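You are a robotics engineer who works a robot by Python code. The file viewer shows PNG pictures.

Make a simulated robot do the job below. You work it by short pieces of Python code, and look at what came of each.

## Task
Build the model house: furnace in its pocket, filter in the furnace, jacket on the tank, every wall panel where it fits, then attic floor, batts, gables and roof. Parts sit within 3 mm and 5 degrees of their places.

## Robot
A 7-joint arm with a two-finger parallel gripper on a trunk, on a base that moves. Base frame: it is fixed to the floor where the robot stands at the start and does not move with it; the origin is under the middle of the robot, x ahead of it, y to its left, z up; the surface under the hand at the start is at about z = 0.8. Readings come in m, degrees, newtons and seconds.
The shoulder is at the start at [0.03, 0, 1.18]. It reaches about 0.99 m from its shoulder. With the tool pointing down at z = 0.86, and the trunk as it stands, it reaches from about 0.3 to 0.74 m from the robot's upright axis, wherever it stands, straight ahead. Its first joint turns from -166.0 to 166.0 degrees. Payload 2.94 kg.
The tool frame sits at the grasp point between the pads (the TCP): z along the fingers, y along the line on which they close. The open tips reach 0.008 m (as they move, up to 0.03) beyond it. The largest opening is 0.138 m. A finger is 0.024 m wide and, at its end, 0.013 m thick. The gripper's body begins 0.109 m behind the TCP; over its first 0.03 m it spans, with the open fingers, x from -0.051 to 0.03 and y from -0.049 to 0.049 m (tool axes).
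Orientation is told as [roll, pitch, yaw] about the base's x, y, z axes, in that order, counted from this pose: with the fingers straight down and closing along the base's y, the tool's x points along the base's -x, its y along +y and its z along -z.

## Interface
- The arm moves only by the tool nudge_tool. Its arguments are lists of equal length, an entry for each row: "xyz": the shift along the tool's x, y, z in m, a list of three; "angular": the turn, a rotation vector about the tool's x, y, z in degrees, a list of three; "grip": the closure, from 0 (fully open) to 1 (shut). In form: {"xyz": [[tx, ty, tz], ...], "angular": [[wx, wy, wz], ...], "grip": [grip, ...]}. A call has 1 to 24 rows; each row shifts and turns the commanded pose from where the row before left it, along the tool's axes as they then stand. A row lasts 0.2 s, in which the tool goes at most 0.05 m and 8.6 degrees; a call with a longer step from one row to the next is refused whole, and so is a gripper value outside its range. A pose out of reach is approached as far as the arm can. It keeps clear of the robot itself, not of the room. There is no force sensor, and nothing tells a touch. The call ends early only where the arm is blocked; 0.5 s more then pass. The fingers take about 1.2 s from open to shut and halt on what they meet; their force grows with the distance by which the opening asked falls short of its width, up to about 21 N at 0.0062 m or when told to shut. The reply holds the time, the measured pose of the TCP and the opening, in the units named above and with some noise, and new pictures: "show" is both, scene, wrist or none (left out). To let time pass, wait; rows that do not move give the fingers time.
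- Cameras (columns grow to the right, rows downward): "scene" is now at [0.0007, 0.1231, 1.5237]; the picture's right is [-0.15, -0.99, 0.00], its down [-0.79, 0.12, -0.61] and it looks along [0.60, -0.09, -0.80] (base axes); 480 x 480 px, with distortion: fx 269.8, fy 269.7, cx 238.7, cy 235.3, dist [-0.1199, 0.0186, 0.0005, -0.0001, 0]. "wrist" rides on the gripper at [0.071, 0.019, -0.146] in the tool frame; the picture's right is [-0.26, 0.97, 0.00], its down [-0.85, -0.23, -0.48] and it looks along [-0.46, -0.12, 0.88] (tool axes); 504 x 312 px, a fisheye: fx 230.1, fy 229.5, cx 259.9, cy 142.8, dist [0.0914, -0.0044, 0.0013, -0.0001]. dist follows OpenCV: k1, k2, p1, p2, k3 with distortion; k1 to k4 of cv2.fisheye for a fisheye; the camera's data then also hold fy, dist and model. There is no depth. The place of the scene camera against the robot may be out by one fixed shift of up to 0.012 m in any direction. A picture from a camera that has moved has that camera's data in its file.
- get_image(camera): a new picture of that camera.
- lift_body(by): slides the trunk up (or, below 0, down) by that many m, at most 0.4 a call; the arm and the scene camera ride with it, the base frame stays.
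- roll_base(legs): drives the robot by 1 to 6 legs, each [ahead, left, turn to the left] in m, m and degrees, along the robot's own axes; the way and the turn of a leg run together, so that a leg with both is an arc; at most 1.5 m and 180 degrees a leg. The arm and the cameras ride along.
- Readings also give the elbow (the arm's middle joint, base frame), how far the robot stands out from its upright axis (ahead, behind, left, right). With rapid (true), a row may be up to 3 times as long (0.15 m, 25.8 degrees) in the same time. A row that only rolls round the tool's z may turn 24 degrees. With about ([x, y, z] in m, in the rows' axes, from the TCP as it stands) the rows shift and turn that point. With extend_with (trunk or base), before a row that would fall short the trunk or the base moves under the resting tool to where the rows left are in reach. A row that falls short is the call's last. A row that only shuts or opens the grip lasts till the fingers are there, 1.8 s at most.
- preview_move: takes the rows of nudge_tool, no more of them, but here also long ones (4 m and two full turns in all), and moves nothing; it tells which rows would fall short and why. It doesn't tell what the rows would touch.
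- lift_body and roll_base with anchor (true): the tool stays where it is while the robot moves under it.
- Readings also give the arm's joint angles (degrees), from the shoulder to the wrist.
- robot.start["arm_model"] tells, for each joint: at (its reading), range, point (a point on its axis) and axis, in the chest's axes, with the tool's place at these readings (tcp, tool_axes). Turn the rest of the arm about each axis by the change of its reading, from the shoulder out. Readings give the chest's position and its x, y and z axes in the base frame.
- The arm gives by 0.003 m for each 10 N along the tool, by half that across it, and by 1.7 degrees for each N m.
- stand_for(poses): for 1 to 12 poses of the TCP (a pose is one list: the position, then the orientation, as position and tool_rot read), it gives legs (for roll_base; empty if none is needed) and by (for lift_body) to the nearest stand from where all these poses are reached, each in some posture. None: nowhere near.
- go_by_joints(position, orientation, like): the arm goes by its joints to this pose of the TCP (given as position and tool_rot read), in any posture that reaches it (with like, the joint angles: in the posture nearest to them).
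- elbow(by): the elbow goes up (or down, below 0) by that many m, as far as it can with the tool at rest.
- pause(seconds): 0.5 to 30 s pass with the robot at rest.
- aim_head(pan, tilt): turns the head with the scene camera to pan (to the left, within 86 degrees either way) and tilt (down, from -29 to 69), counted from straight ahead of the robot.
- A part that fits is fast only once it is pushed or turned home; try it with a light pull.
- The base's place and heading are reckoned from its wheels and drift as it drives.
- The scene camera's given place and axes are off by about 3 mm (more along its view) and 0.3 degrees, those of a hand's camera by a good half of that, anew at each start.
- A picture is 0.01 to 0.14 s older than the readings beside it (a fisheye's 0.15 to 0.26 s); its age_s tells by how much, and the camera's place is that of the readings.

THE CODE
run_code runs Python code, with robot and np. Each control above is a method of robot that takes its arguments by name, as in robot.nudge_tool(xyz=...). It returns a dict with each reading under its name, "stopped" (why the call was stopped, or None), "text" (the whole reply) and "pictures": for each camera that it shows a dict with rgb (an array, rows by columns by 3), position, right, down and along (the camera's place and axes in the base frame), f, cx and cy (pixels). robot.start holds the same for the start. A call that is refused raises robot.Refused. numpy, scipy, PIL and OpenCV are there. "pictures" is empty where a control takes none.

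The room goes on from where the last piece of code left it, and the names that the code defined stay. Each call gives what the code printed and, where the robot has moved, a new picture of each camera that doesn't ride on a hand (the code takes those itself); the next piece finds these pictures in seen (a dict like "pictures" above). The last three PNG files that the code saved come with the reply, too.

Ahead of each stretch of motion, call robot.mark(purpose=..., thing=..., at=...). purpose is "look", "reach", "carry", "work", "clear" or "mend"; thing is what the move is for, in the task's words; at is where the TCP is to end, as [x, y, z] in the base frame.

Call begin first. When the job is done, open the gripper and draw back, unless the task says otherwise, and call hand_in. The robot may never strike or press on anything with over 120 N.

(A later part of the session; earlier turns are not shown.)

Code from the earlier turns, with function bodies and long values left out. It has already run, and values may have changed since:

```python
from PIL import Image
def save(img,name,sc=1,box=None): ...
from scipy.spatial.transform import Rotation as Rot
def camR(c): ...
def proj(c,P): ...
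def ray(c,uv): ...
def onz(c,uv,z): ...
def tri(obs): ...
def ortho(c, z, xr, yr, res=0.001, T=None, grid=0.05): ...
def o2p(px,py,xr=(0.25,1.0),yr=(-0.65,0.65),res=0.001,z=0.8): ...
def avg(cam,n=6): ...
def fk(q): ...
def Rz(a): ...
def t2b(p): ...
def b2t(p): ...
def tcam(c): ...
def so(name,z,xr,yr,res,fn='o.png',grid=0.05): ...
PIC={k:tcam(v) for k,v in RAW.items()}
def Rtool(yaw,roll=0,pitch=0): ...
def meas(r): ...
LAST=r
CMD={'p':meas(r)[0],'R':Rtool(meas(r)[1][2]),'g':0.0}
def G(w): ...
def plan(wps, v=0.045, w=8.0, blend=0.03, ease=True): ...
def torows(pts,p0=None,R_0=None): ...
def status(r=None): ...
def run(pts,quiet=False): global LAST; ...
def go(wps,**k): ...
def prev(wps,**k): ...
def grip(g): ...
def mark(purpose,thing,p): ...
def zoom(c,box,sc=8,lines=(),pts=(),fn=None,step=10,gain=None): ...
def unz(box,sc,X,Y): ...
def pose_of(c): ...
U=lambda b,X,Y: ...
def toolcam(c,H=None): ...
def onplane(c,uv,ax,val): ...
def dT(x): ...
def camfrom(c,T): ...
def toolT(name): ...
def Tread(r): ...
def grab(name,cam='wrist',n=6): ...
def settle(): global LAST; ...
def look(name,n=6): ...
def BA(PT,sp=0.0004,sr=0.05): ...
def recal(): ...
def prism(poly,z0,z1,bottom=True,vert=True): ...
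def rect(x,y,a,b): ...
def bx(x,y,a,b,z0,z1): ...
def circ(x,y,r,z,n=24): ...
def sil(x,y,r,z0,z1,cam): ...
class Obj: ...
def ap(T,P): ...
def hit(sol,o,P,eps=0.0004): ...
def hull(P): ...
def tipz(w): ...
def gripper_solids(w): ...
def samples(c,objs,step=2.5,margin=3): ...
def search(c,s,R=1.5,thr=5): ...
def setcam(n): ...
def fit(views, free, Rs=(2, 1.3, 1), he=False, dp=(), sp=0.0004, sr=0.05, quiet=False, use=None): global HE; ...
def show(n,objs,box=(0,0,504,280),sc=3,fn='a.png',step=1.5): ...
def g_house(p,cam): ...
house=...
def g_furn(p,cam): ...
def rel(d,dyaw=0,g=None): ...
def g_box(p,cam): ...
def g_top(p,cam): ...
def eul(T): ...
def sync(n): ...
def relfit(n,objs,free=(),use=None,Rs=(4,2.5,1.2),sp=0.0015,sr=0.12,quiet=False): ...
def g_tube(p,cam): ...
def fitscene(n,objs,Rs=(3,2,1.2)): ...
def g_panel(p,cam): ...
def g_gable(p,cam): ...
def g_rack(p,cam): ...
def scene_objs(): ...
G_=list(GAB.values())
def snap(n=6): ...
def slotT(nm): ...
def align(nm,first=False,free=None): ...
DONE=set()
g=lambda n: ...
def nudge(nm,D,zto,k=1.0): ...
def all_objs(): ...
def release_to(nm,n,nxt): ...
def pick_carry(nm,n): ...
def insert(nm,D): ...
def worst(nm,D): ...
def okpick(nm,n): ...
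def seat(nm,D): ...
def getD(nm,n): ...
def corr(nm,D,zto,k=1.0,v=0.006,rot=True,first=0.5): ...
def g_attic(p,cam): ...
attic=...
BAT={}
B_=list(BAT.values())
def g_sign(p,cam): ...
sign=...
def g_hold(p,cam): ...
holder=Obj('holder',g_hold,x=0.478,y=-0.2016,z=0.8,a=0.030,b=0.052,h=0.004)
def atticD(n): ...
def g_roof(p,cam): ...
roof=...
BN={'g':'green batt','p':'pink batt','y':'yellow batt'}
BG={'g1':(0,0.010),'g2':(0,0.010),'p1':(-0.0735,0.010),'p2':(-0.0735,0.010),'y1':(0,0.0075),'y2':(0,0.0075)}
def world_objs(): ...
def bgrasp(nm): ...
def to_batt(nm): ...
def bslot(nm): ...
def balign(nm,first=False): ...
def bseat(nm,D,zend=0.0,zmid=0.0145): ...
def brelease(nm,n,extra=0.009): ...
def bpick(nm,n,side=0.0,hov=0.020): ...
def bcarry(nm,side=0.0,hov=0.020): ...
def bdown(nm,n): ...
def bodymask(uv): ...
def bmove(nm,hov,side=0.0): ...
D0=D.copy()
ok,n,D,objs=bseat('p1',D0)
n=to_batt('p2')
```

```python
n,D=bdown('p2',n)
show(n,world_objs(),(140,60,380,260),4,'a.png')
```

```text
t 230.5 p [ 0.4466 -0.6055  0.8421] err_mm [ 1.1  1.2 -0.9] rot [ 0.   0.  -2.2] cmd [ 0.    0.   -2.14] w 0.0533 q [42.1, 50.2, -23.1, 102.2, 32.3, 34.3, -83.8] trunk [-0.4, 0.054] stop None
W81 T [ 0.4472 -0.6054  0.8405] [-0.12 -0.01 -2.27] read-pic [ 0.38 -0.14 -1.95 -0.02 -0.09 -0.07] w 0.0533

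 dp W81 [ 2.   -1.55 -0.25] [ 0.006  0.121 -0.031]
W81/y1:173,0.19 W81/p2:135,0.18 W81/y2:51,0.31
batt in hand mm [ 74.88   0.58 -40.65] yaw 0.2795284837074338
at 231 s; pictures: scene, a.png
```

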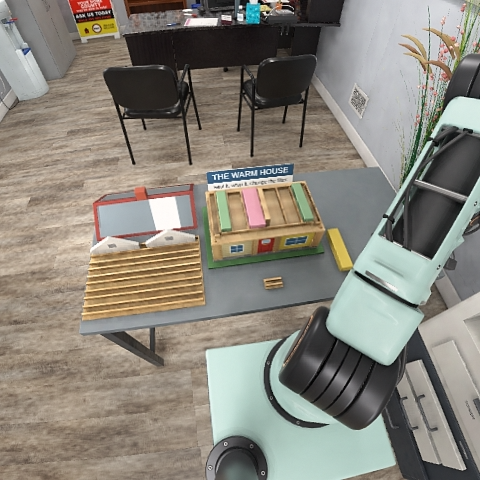

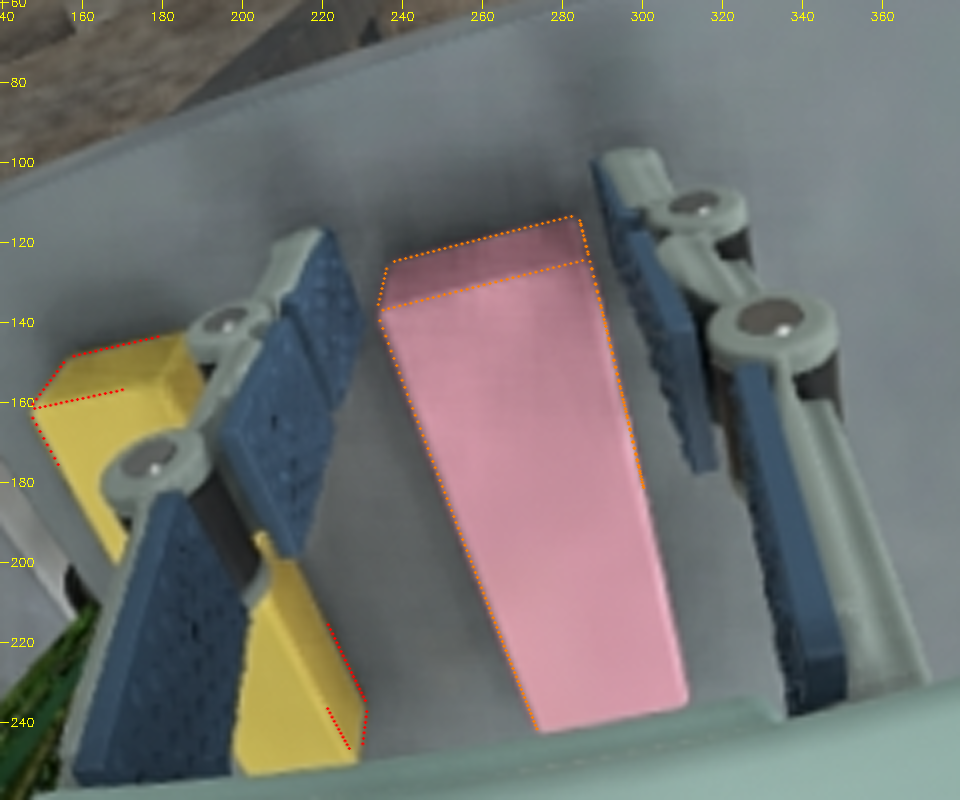

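```python
o=BAT['p2'];grip(G(0.030));print(LAST['width'])
assert abs(LAST['width']-o.p['b'])<0.004
mark('carry',BN['p'],ap(bslot('p2'),np.array([-0.0749,0,0.041])))
o.held=True;o.p.update(x=0.0749,y=0.0004,z=-0.041,yaw=0,roll=0,pitch=0)
n,D,objs=bmove('p2',0.037,side=-0.0005)
show(n,objs,(100,40,400,260),4,'a.png')
```

```text
t 231.8 p [ 0.4468 -0.6055  0.8425] err_mm [ 1.4  1.2 -0.5] rot [-0.1 -0.1 -2.2] cmd [ 0.    0.   -2.14] w 0.0445 q [42.1, 50.1, -23.1, 102.2, 32.4, 34.3, -83.8] trunk [-0.4, 0.054] stop None
0.0445
t 235.1 p [ 0.5957 -0.229   0.9808] err_mm [ 2.4  3.6 -1.3] rot [ 0.  -0.1 -0.2] cmd [ 0.    0.   -0.27] w 0.0445 q [-17.8, 21.8, -28.8, 122.6, 16.3, 39.2, -22.9] trunk [-0.4, 0.054] stop None
W82 T [ 0.5956 -0.2309  0.9811] [-0.09 -0.01 -0.02] read-pic [ 0.05  1.78  0.13 -0.09 -0.09  0.18] w 0.0445
p2: x=75.16(0.48) y=0.53(0.29) z=-40.89(0.89) yaw=-0.45(0.24) pitch=0.30(0.39) roll=-0.09(0.47) 
 dp W82 [ 0.01 -0.12  0.93] [-0.025  0.12   0.101]
W82/attic:980,0.26 W82/p2:87,0.36
p2 off bay mm (u, v, up) [ 2.49  1.57 35.02] deg [-0.15  0.42 -0.45]
at 236 s; pictures: scene, a.png
```

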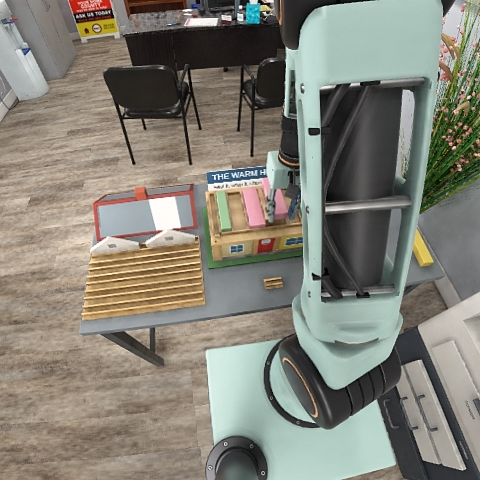

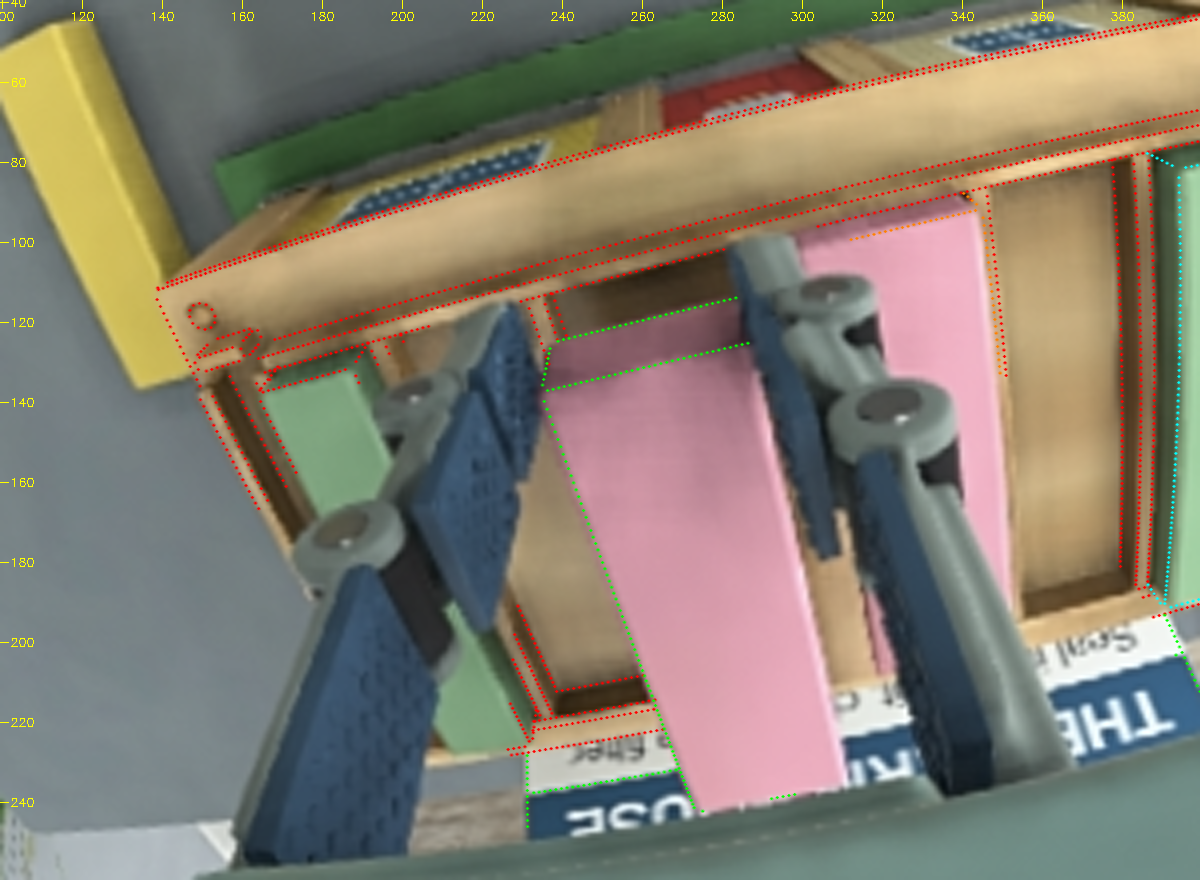

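```python
relfit(n,objs,[(o,'x',0.002),(o,'y',0.0005),(o,'z',0.001),(o,'yaw',0.5),(o,'pitch',0.5),(o,'roll',0.5)],use=[attic])
D=np.linalg.inv(bslot('p2'))@o.world(PIC[n]['T']);print(np.round(D[:3,3]*1e3,2),Rot.from_matrix(D[:3,:3]).as_euler('xyz',degrees=True))
show(n,objs,(210,90,340,250),7,'a.png',step=3)
print(o.p,BAT['p1'].p)
```

```text
p2: x=74.92(0.47) y=0.50(0.28) z=-40.74(0.89) yaw=-0.66(0.22) pitch=0.53(0.38) roll=-0.16(0.47) 
 dp W82 [ 0.01 -0.13  0.93] [-0.027  0.121  0.101]
W82/attic:982,0.26 W82/p2:88,0.27
[ 2.25  1.53 35.18] [-0.22186397  0.64614111 -0.65817417]
{'x': 0.07492018484810695, 'y': 0.0005022009141241176, 'z': -0.040735958039555285, 'yaw': -0.6649839990488313, 'roll': -0.16071369606604266, 'pitch': 0.5315013766514065, 'a': 0.1395, 'b': 0.0438, 'h': 0.024} {'x': np.float64(0.6682213086176018), 'y': np.float64(-0.17135514011791758), 'z': 0.9041402360326526, 'yaw': np.float64(0.03070752347864299), 'roll': 0, 'pitch': 0, 'a': 0.1395, 'b': 0.0438, 'h': 0.024}
at 236 s; pictures: a.png
```

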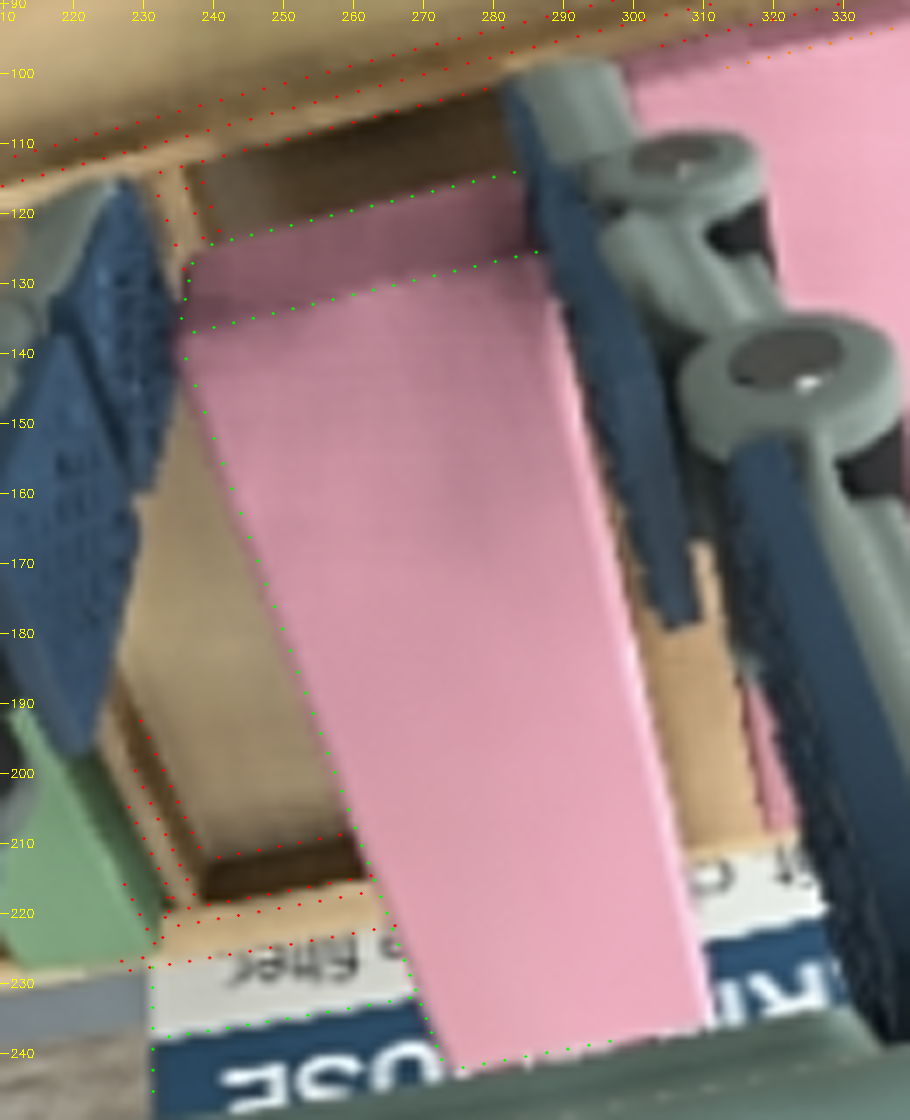

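```python
box=(225,100,325,250)
ims=[zoom(PIC[k],box,6,step=10) for k in ('W77','W81','W82')]
Image.fromarray(np.hstack(ims)).save('a.png')
for k in ('W77','W78','W79','W81','W82'):
    im=PIC[k]['rgb'].astype(float);s=im[...,0]+im[...,2]-2*im[...,1]
    out=[]
    for r in (160,180,200,225):
        row=s[r-1:r+2].mean(0);c0=int(237+(r-137)*0.355)
        seg=row[c0-8:c0+8];th=(seg[:3].mean()+seg[-3:].mean())/2;i=np.where(seg>th)[0][0];out.append(c0-8+i-(seg[i]-th)/(seg[i]-seg[i-1]))
    for r in (190,210,230):
        row=s[r-1:r+2].mean(0);c0=int(288+(r-126)*0.21)
        seg=row[c0-8:c0+7];th=(seg[:3].mean()+seg[-3:].mean())/2;i=np.where(seg>th)[0][-1]
        out.append(c0-8+i+(seg[i]-th)/(seg[i]-seg[min(i+1,len(seg)-1)]+1e-9))
    print(k,np.round(out,1))
```

```text
W77 [242.  249.4 256.7 266.2 301.  305.3 309.3]
W78 [242.  249.4 256.7 266.2 301.5 305.9 309.2]
W79 [242.  249.7 256.8 266.2 301.7 306.  309.2]
W81 [241.8 249.5 256.9 266.7 302.6 307.  311.1]
W82 [241.6 249.2 256.9 266.6 302.1 306.5 310.8]
at 236 s; pictures: a.png
```

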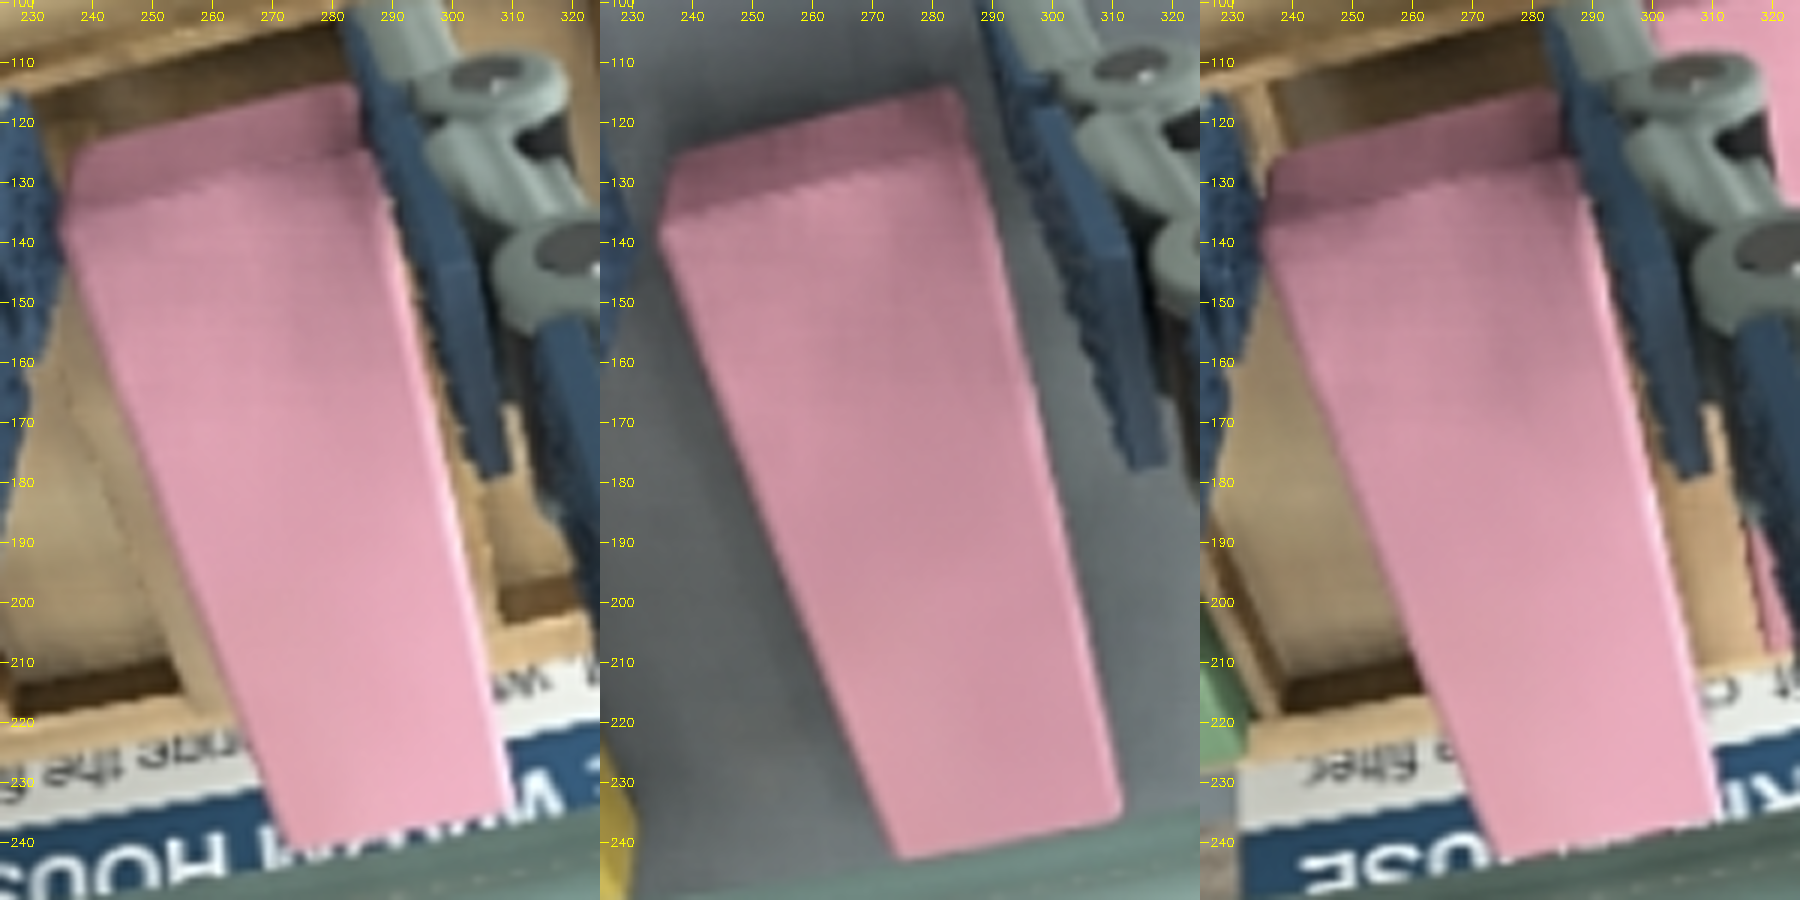

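```python
def balign(nm,first=False):
    o=BAT[nm];n=snap()
    free=[(o,'x',0.002),(o,'y',0.0005),(o,'z',0.001),(o,'yaw',0.3),(o,'pitch',0.5),(o,'roll',0.3)] if first else [(o,'x',0.0003),(o,'z',0.001),(o,'pitch',0.4)]
    objs=[attic,sign,roof]+G_+[b for b in B_ if b.held or b.name in DONE]
    relfit(n,objs,free,use=[attic])
    D=np.linalg.inv(bslot(nm))@o.world(PIC[n]['T']);e=Rot.from_matrix(D[:3,:3]).as_euler('xyz',degrees=True)
    print(nm,'off bay mm (u, v, up)',np.round(D[:3,3]*1e3,2),'deg',np.round(e,2));return n,D,objs
o.p.update(x=0.0750,y=0.0006,z=-0.0407,yaw=0.2,roll=0,pitch=0)
D=np.linalg.inv(bslot('p2'))@o.world(PIC[n]['T']);print(np.round(D[:3,3]*1e3,2),Rot.from_matrix(D[:3,:3]).as_euler('xyz',degrees=True))
D0=D.copy();D0[1,3]+=0.0004
ok,n,D,objs=bseat('p2',D0,zend=0.0018);print(ok)
show(n,objs,(100,40,400,260),4,'a.png')
```

```text
[ 2.33  1.63 35.22] [-0.05940891  0.11555005  0.20737835]
t 237.2 p [ 0.5919 -0.2327  0.9606] err_mm [ 1.   1.9 -0.8] rot [ 0.  -0.1 -0.2] cmd [ 0.    0.   -0.27] w 0.0445 q [-16.1, 24.0, -27.3, 123.8, 18.3, 36.0, -25.0] trunk [-0.4, 0.054] stop None
W83 T [ 0.5916 -0.2336  0.9608] [-0.02  0.1  -0.09] read-pic [-0.11  0.9  -0.02 -0.02 -0.2   0.11] w 0.0445
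p2: x=75.16(0.23) z=-40.80(0.51) pitch=0.22(0.29) 
 dp W83 [-0.5   0.25  0.74] [-0.051  0.072 -0.001]
W83/attic:947,0.27 W83/p2:87,0.28
p2 off bay mm (u, v, up) [-1.02 -0.53 14.87] deg [0.04 0.39 0.23]
t 239.0 p [ 0.5918 -0.2326  0.9462] err_mm [ 0.4  1.7 -2.3] rot [0.1 0.2 0.1] cmd [ 0.    0.   -0.27] w 0.0445 q [-14.8, 25.8, -26.0, 123.9, 19.8, 34.4, -26.4] trunk [-0.4, 0.054] stop None
W84 T [ 0.5918 -0.2336  0.9468] [ 0.18  0.15 -0.09] read-pic [-0.2   0.94 -1.35  0.08 -0.15  0.01] w 0.0445
p2: x=75.14(0.26) z=-40.80(0.48) pitch=0.16(0.29) 
 dp W84 [-1.77  0.93  0.13] [0.043 0.065 0.036]
W84/attic:997,0.28 W84/p2:67,0.33
p2 off bay mm (u, v, up) [0.43 0.13 1.39] deg [0.13 0.38 0.2 ]
True
at 239 s; pictures: scene, a.png
```

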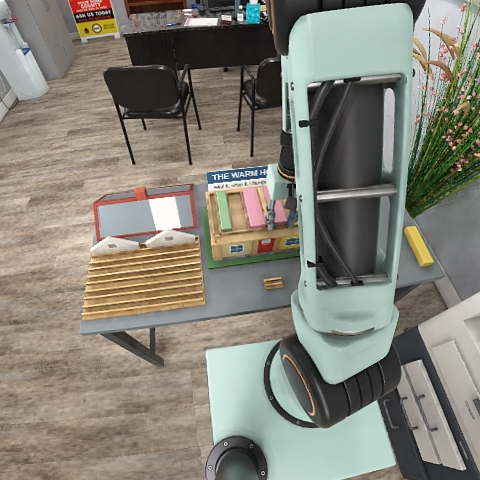

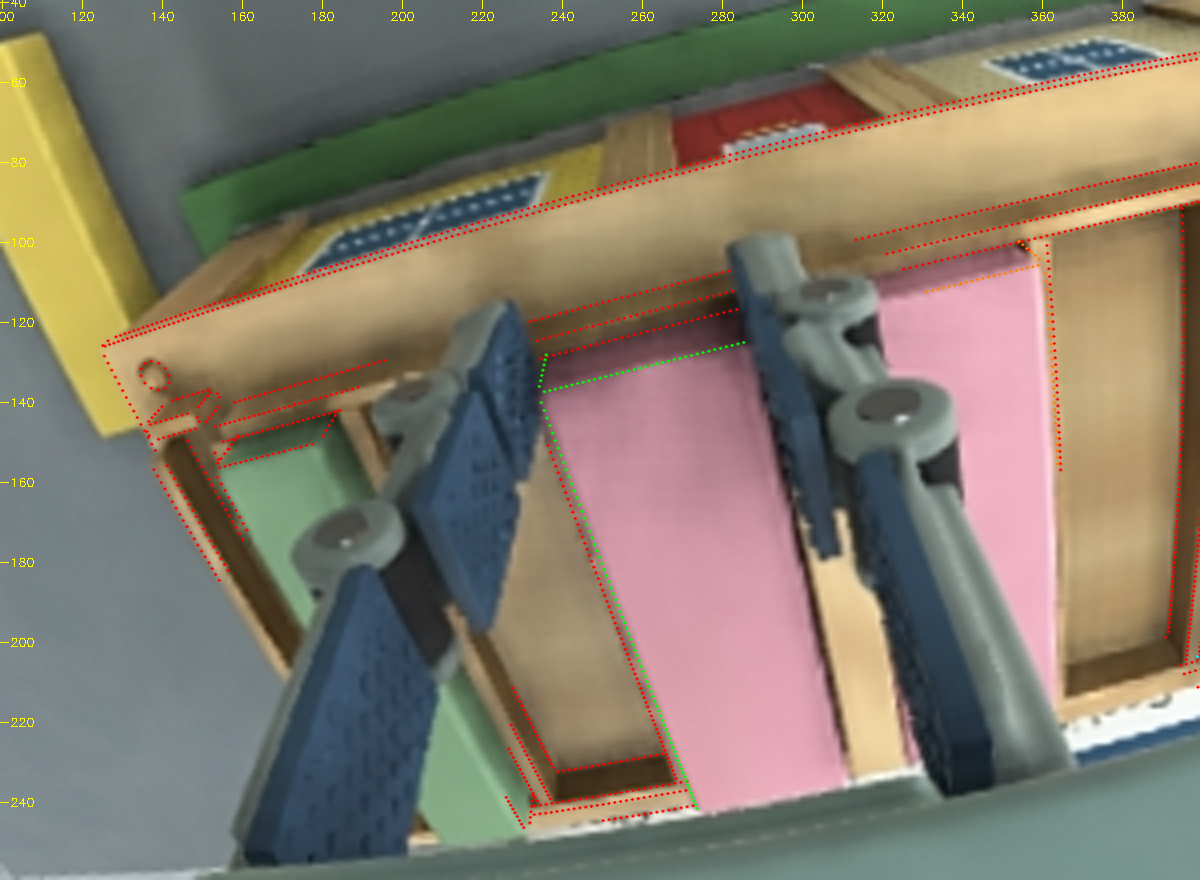

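```python
brelease('p2',n,extra=0.0055)
print(BG)
o=BAT['y1'];p=bgrasp('y1');mark('reach',BN['y'],p)
up=CMD['p'].copy();up[2]=0.998
go([(up,None,None),((p[0],p[1],0.975),o.p['yaw'],None),((p[0],p[1],0.876),None,None)],blend=0.03)
n=snap();objs=world_objs();use=[house,attic,holder]+[b for b in B_ if b.name not in DONE]
fit({n:objs},[],dp=(n,),use=use,sp=0.002,sr=0.12,Rs=(4,2.5),quiet=True)
fit({n:objs},[(o,'x',0.0007),(o,'y',0.0007),(o,'yaw',0.4)],dp=(n,),use=use,sp=0.002,sr=0.12,Rs=(1.5,1.2))
print('hand',np.round(PIC[n]['T'][:3,3],4),np.round(eul(PIC[n]['T']),2),'goal',np.round(bgrasp('y1'),4))
show(n,objs,(0,0,504,312),2.5,'a.png')
```

```text
t 240.1 p [ 0.5921 -0.2327  0.9483] err_mm [-1.5 -0.   1.7] rot [ 0.1  0.  -0.1] cmd [ 0.    0.   -0.27] w 0.0494 q [-14.7, 25.7, -25.9, 123.9, 19.9, 34.3, -26.5] trunk [-0.4, 0.054] stop None
{'g1': (0, 0.01), 'g2': (0, 0.01), 'p1': (-0.0745, 0.0105), 'p2': (-0.0745, 0.0105), 'y1': (0, 0.0075), 'y2': (0, 0.0075)}
t 242.3 p [ 0.5476 -0.4267  0.8775] err_mm [-3.4  0.8  1.5] rot [ 0.1  0.1 -1. ] cmd [ 0.    0.   -0.95] w 0.0491 q [16.9, 39.0, -22.2, 117.2, 29.1, 29.3, -60.4] trunk [-0.4, 0.054] stop None
W85 T [ 0.549  -0.4262  0.8762] [ 0.09  0.13 -0.96] read-pic [ 1.46 -0.54 -1.59 -0.01 -0.13  0.04] w 0.0491
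y1: x=550.98(0.18) y=-427.10(0.19) yaw=-0.75(0.11) 
 dp W85 [ 0.53 -1.36  0.31] [-0.071  0.113  0.084]
W85/house:241,0.54 W85/attic:321,0.21 W85/holder:16,0.17 W85/y1:212,0.23 W85/y2:152,0.39
hand [ 0.5485 -0.4275  0.8759] [ 0.16  0.24 -1.04] goal [ 0.551  -0.4271  0.846 ]
at 243 s; pictures: scene, a.png
```

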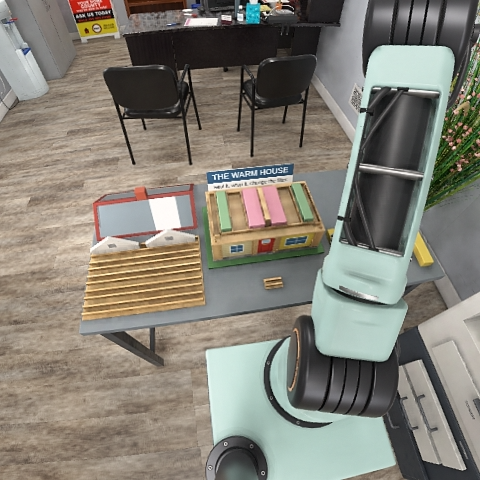

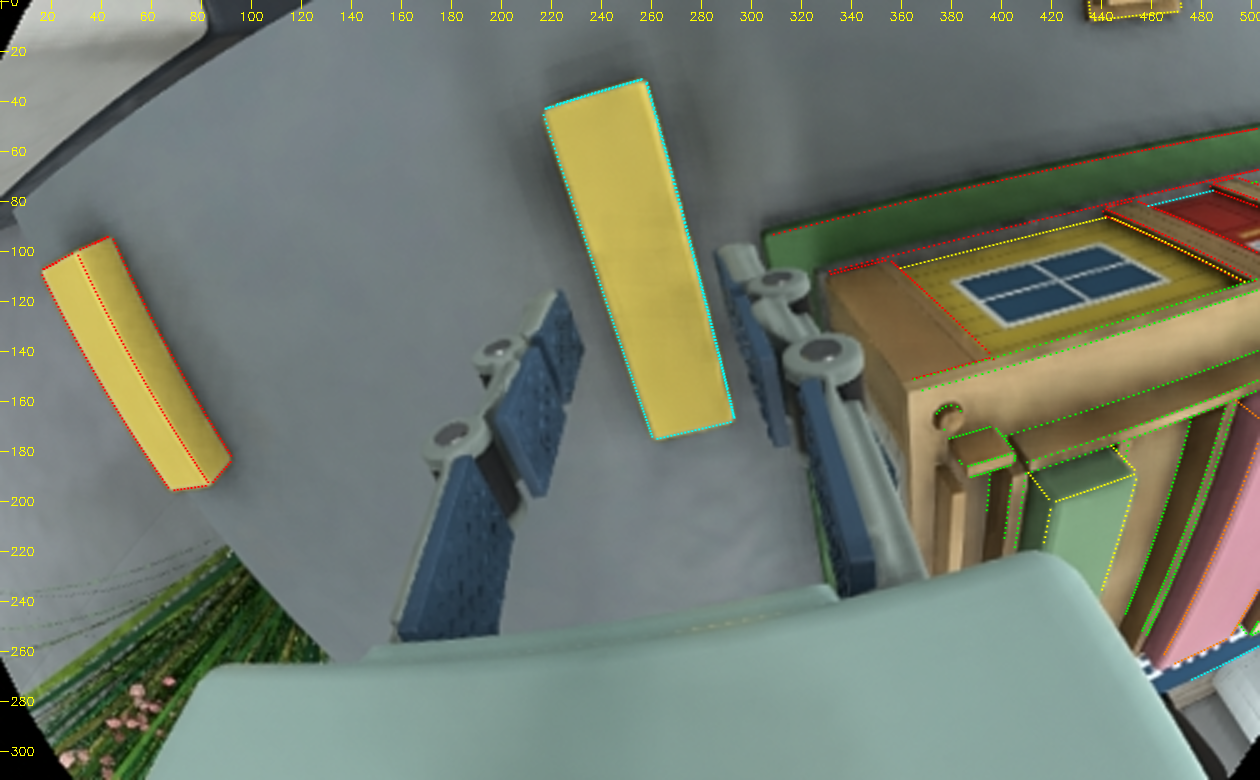

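```python
n,D=bdown('y1',n)
show(n,world_objs(),(140,10,380,230),4,'a.png')
```

```text
t 243.7 p [ 0.5518 -0.4274  0.8469] err_mm [ 0.9 -0.3  0.9] rot [ 0.1  0.  -0.9] cmd [ 0.    0.   -0.95] w 0.0491 q [19.0, 43.1, -19.3, 115.9, 30.9, 26.1, -61.7] trunk [-0.4, 0.054] stop None
W86 T [ 0.5522 -0.4276  0.845 ] [ 0.14  0.17 -1.  ] read-pic [ 0.59  0.19 -1.76 -0.06 -0.17  0.  ] w 0.0491

 dp W86 [ 0.44 -0.43  0.14] [ 0.025 -0.038  0.053]
W86/y1:241,0.18 W86/y2:123,0.27
batt in hand mm [ -0.7    0.83 -44.91] yaw 0.3029887559678926
at 244 s; pictures: scene, a.png
```

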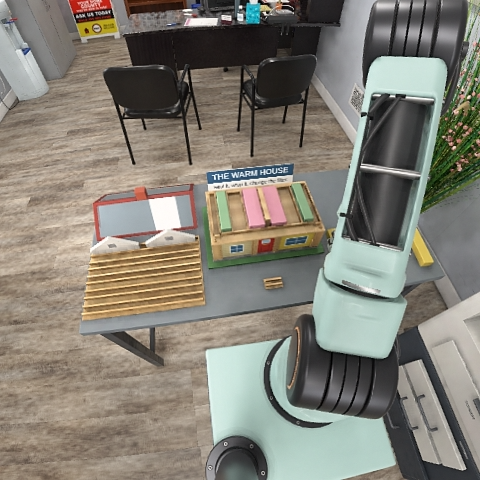

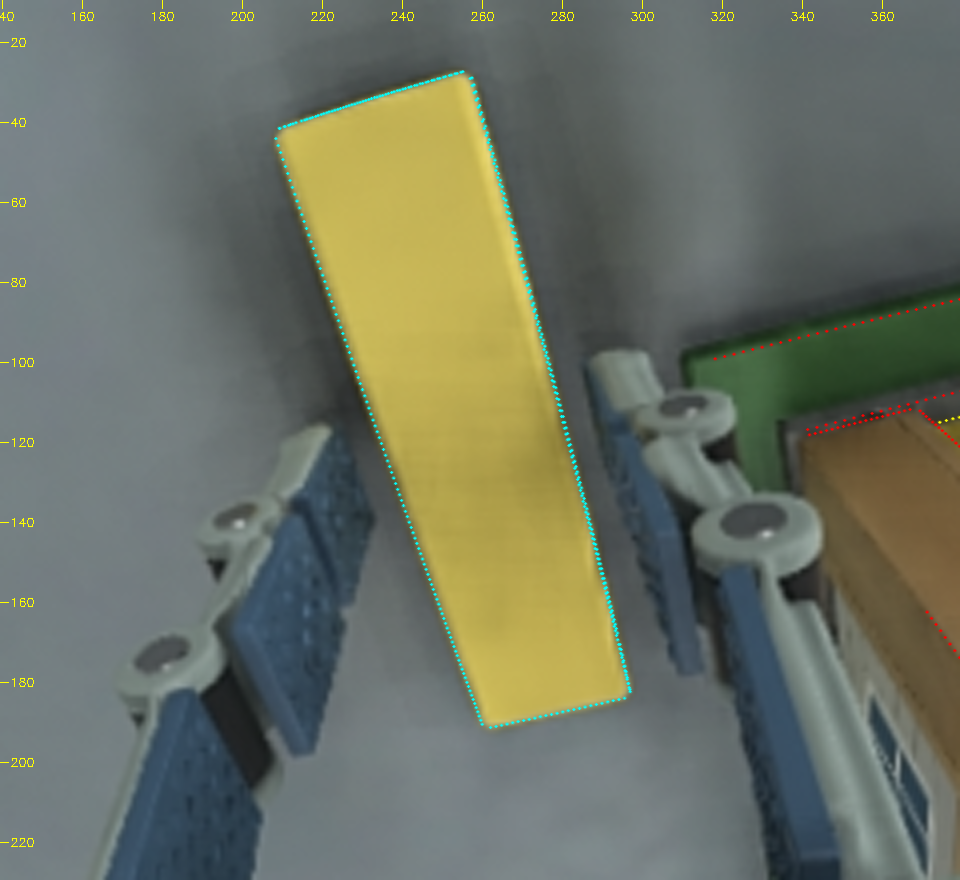

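```python
def bgo(nm,D,hov=0.025,side=0.0):
    o=BAT[nm];grip(G(o.p['b']-0.012));print('width',LAST['width'])
    assert abs(LAST['width']-o.p['b'])<0.004
    o.held=True;o.p.update(x=D[0,3],y=0.0004,z=D[2,3],yaw=0.1,roll=0,pitch=0)
    mark('carry',BN[nm[0]],ap(bslot(nm),np.array([-D[0,3],0,-D[2,3]+0.009])))
    return bmove(nm,hov,side)
n,D,objs=bgo('y1',D)
show(n,objs,(100,10,400,250),4,'a.png')
```

```text
t 245.0 p [ 0.5516 -0.4274  0.8468] err_mm [ 0.7 -0.3  0.8] rot [ 0.2  0.1 -1. ] cmd [ 0.    0.   -0.95] w 0.0363 q [19.1, 43.0, -19.2, 116.0, 30.9, 26.0, -61.7] trunk [-0.4, 0.054] stop None
width 0.0363
t 248.1 p [ 0.6719 -0.1267  0.9748] err_mm [ 2.9 -1.8  0.7] rot [ 0.2 -0.1 -0.1] cmd [ 0.    0.   -0.27] w 0.0363 q [-27.3, 31.1, -26.0, 107.9, 18.8, 45.1, -9.8] trunk [-0.4, 0.054] stop None
W87 T [ 0.6715 -0.1284  0.975 ] [ 0.07 -0.02 -0.07] read-pic [-0.21  1.36  0.11 -0.03  0.02 -0.07] w 0.0363
y1: x=-0.92(0.12) y=0.28(0.14) z=-44.40(0.41) yaw=0.21(0.15) pitch=0.11(0.29) roll=-0.22(0.25) 
 dp W87 [-0.99  0.79  0.22] [-0.046  0.072  0.031]
W87/attic:1157,0.22 W87/y1:160,0.24
y1 off bay mm (u, v, up) [ 3.22 -2.3  26.25] deg [-0.1   0.16  0.23]
at 249 s; pictures: scene, a.png
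```

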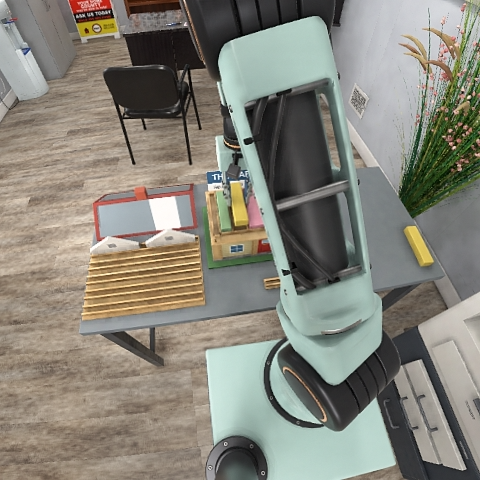

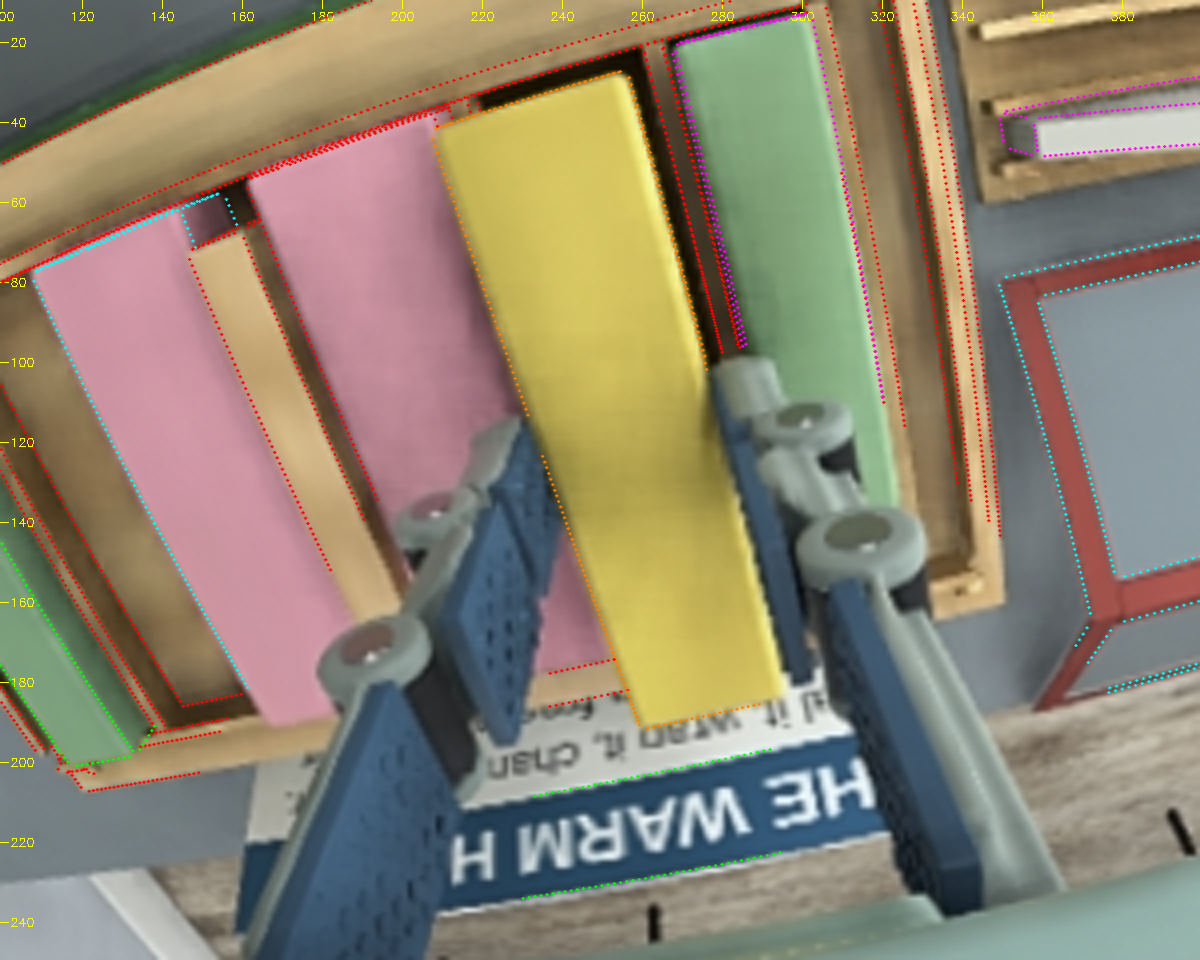

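```python
ok,n,D,objs=bseat('y1',D,zend=0.0093,zmid=0.015);print(ok)
show(n,objs,(100,10,400,250),4,'a.png')
```

```text
t 249.8 p [ 0.6664 -0.1234  0.9654] err_mm [ 0.5 -0.8  2.6] rot [0.1 0.  0. ] cmd [ 0.    0.   -0.27] w 0.0363 q [-27.3, 31.9, -25.3, 108.9, 19.3, 43.4, -9.8] trunk [-0.4, 0.054] stop None
W88 T [ 0.6694 -0.1237  0.9639] [ 0.1  -0.08 -0.07] read-pic [ 3.05  0.37 -1.74  0.    0.08 -0.07] w 0.0363
y1: x=-0.87(0.10) z=-43.95(0.31) pitch=0.14(0.24) 
 dp W88 [ 0.04 -0.85 -0.11] [-0.058  0.118  0.036]
W88/attic:1302,0.24 W88/y1:160,0.18
y1 off bay mm (u, v, up) [ 0.06  0.78 15.88] deg [-0.06  0.18  0.22]
t 250.9 p [ 0.6667 -0.1246  0.9596] err_mm [ 0.8 -1.5  3. ] rot [ 0.1  0.  -0.1] cmd [ 0.    0.   -0.27] w 0.0363 q [-27.0, 32.4, -25.0, 109.1, 19.7, 42.6, -10.1] trunk [-0.4, 0.054] stop None
W89 T [ 0.668  -0.1244  0.9588] [ 0.13 -0.05 -0.01] read-pic [ 1.34 -0.19 -0.78  0.03 -0.05  0.09] w 0.0363
y1: x=-0.66(0.10) z=-43.38(0.31) pitch=-0.00(0.24) 
 dp W89 [-0.12 -0.22  0.79] [-0.038  0.003 -0.027]
W89/attic:1314,0.22 W89/y1:160,0.16
y1 off bay mm (u, v, up) [-0.88  0.72 10.51] deg [-0.05 -0.05  0.35]
True
at 251 s; pictures: scene, a.png
```

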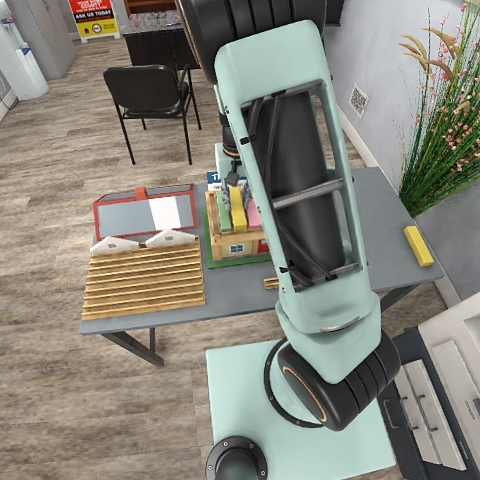

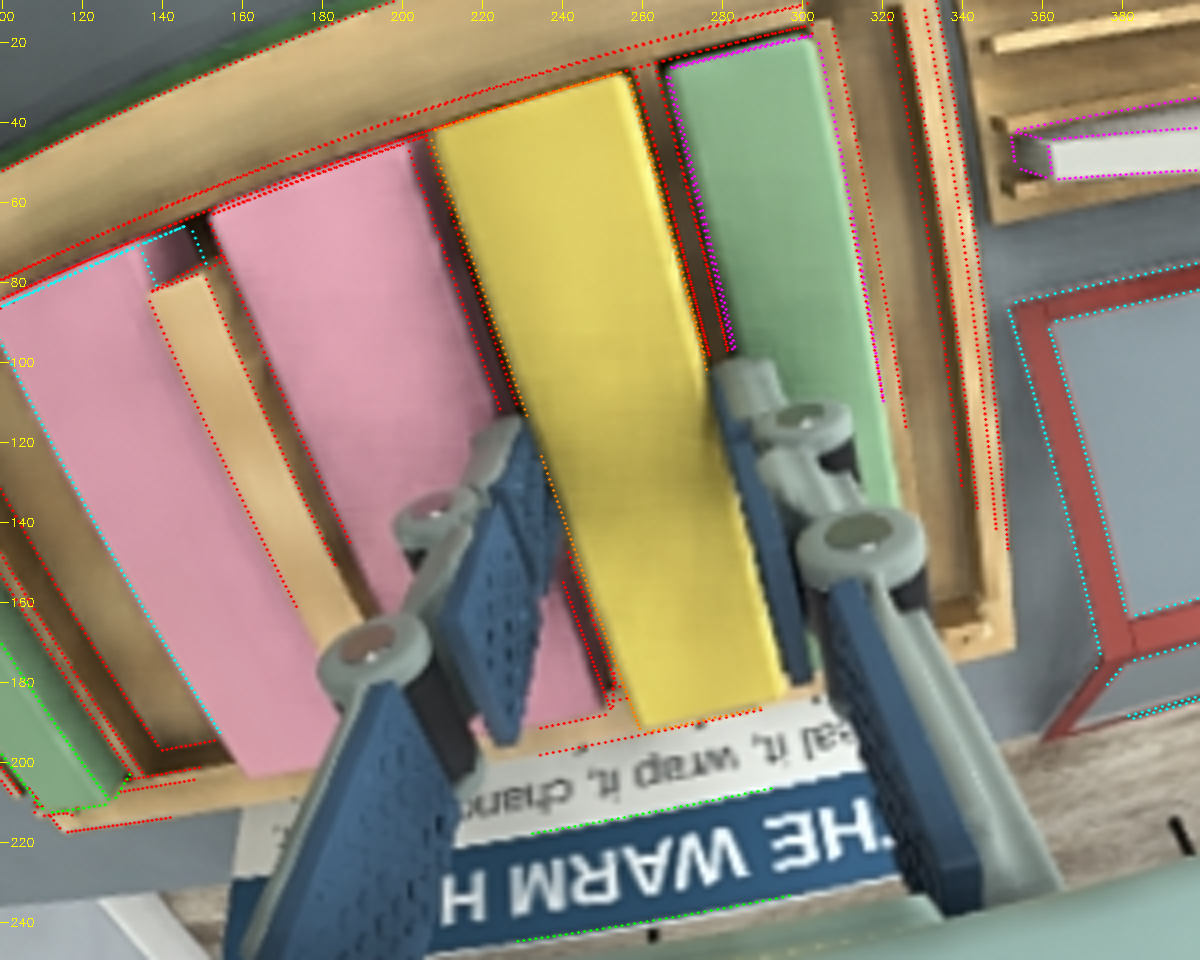

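```python
go([rel([0.0005,-0.0005,-0.0015])],v=0.0035,blend=0,ease=False)
brelease('y1',n,extra=0.010)
def bcheck(nm):
    o=BAT[nm];n=snap();objs=[attic,sign,roof]+G_+[b for b in B_ if b.name in DONE]
    relfit(n,objs,[(o,'x',0.002),(o,'y',0.002),(o,'z',0.005),(o,'yaw',1),(o,'pitch',3),(o,'roll',3)],use=[attic])
    D=np.linalg.inv(bslot(nm))@o.T();e=Rot.from_matrix(D[:3,:3]).as_euler('xyz',degrees=True)
    print(nm,'off bay mm (u, v, up)',np.round(D[:3,3]*1e3,2),'deg',np.round(e,2));return n,D,objs
n,D,objs=bcheck('y1')
show(n,objs,(100,10,400,250),4,'a.png')
```

```text
t 251.8 p [ 0.6667 -0.1246  0.9596] err_mm [ 0.3 -1.   4.5] rot [ 0.2 -0.1 -0.1] cmd [ 0.    0.   -0.27] w 0.0363 q [-27.0, 32.4, -24.9, 109.1, 19.7, 42.6, -10.2] trunk [-0.4, 0.054] stop None
t 252.4 p [ 0.6665 -0.1242  0.9598] err_mm [-1.7  0.4  1.8] rot [ 0.1 -0.1 -0.1] cmd [ 0.    0.   -0.27] w 0.0456 q [-27.0, 32.4, -24.9, 109.1, 19.7, 42.6, -10.1] trunk [-0.4, 0.054] stop None
W90 T [ 0.6679 -0.1239  0.9589] [ 0.1  -0.03  0.  ] read-pic [ 1.41 -0.19 -0.9  -0.   -0.07  0.1 ] w 0.0456
y1: x=667.48(0.17) y=-124.25(0.56) z=903.79(0.56) yaw=0.02(0.12) pitch=0.19(0.42) roll=-0.69(1.36) 
 dp W90 [-0.15 -0.09  0.7 ] [-0.023  0.01  -0.004]
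W90/attic:1409,0.27 W90/y1:170,0.19
y1 off bay mm (u, v, up) [-0.89  0.65 -0.35] deg [-0.69  0.19  0.14]
at 253 s; pictures: scene, a.png
```

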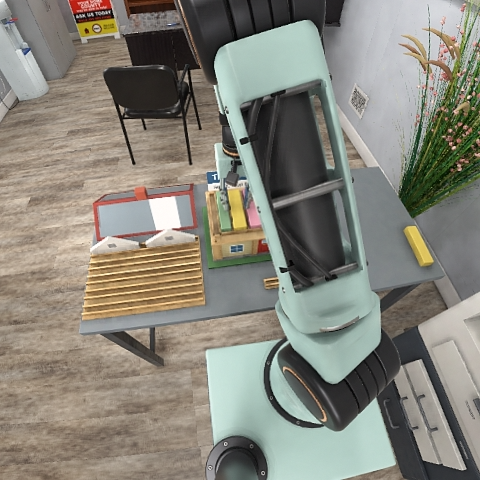

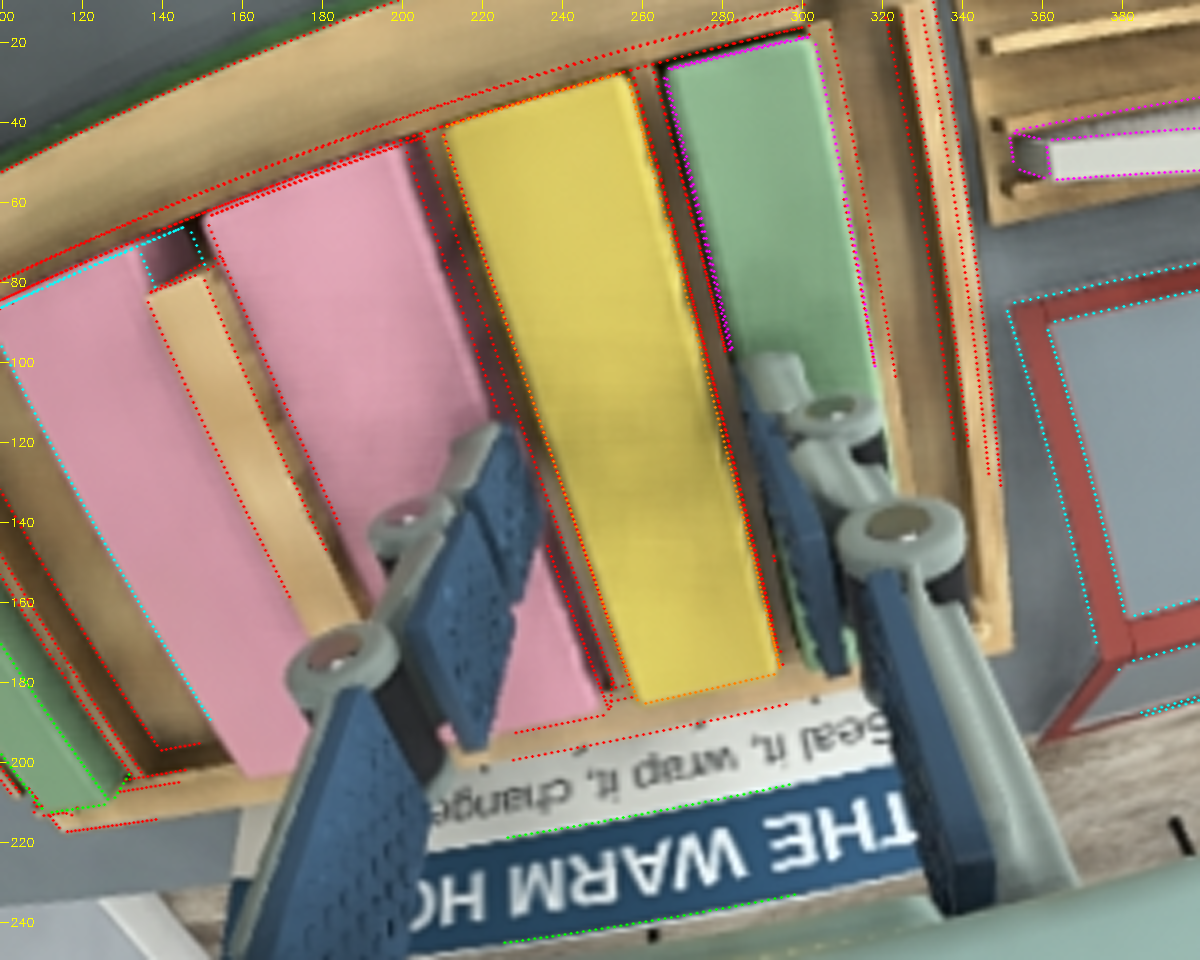

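```python
y1=BAT['y1'];y1.p.update(z=attic.p['z']+0.0056,roll=0,pitch=0)
n=to_batt('y2')
show(n,world_objs(),(0,0,504,312),2.5,'a.png')
```

```text
t 256.9 p [ 0.5202 -0.7004  0.8724] err_mm [ 0.6  1.5 -3.6] rot [-0.1  0.  -3.9] cmd [ 0.    0.   -4.11] w 0.0456 q [44.4, 60.5, -24.1, 71.7, 26.4, 53.1, -70.5] trunk [-0.4, 0.054] stop None
W91 T [ 0.5212 -0.7008  0.8723] [-0.21 -0.05 -3.84] read-pic [-1.11 -0.26 -0.66 -0.01 -0.05  0.06] w 0.0456
y2: x=519.64(0.64) y=-700.80(0.60) yaw=-4.06(0.13) 
 dp W91 [ 0.89 -1.89  0.75] [-0.224 -0.104 -0.094]
W91/house:21,0.34 W91/y2:218,0.13
hand [ 0.5202 -0.7027  0.8716] [ 0.01 -0.16 -3.74] goal [ 0.5196 -0.7008  0.846 ]
at 257 s; pictures: scene, a.png
```

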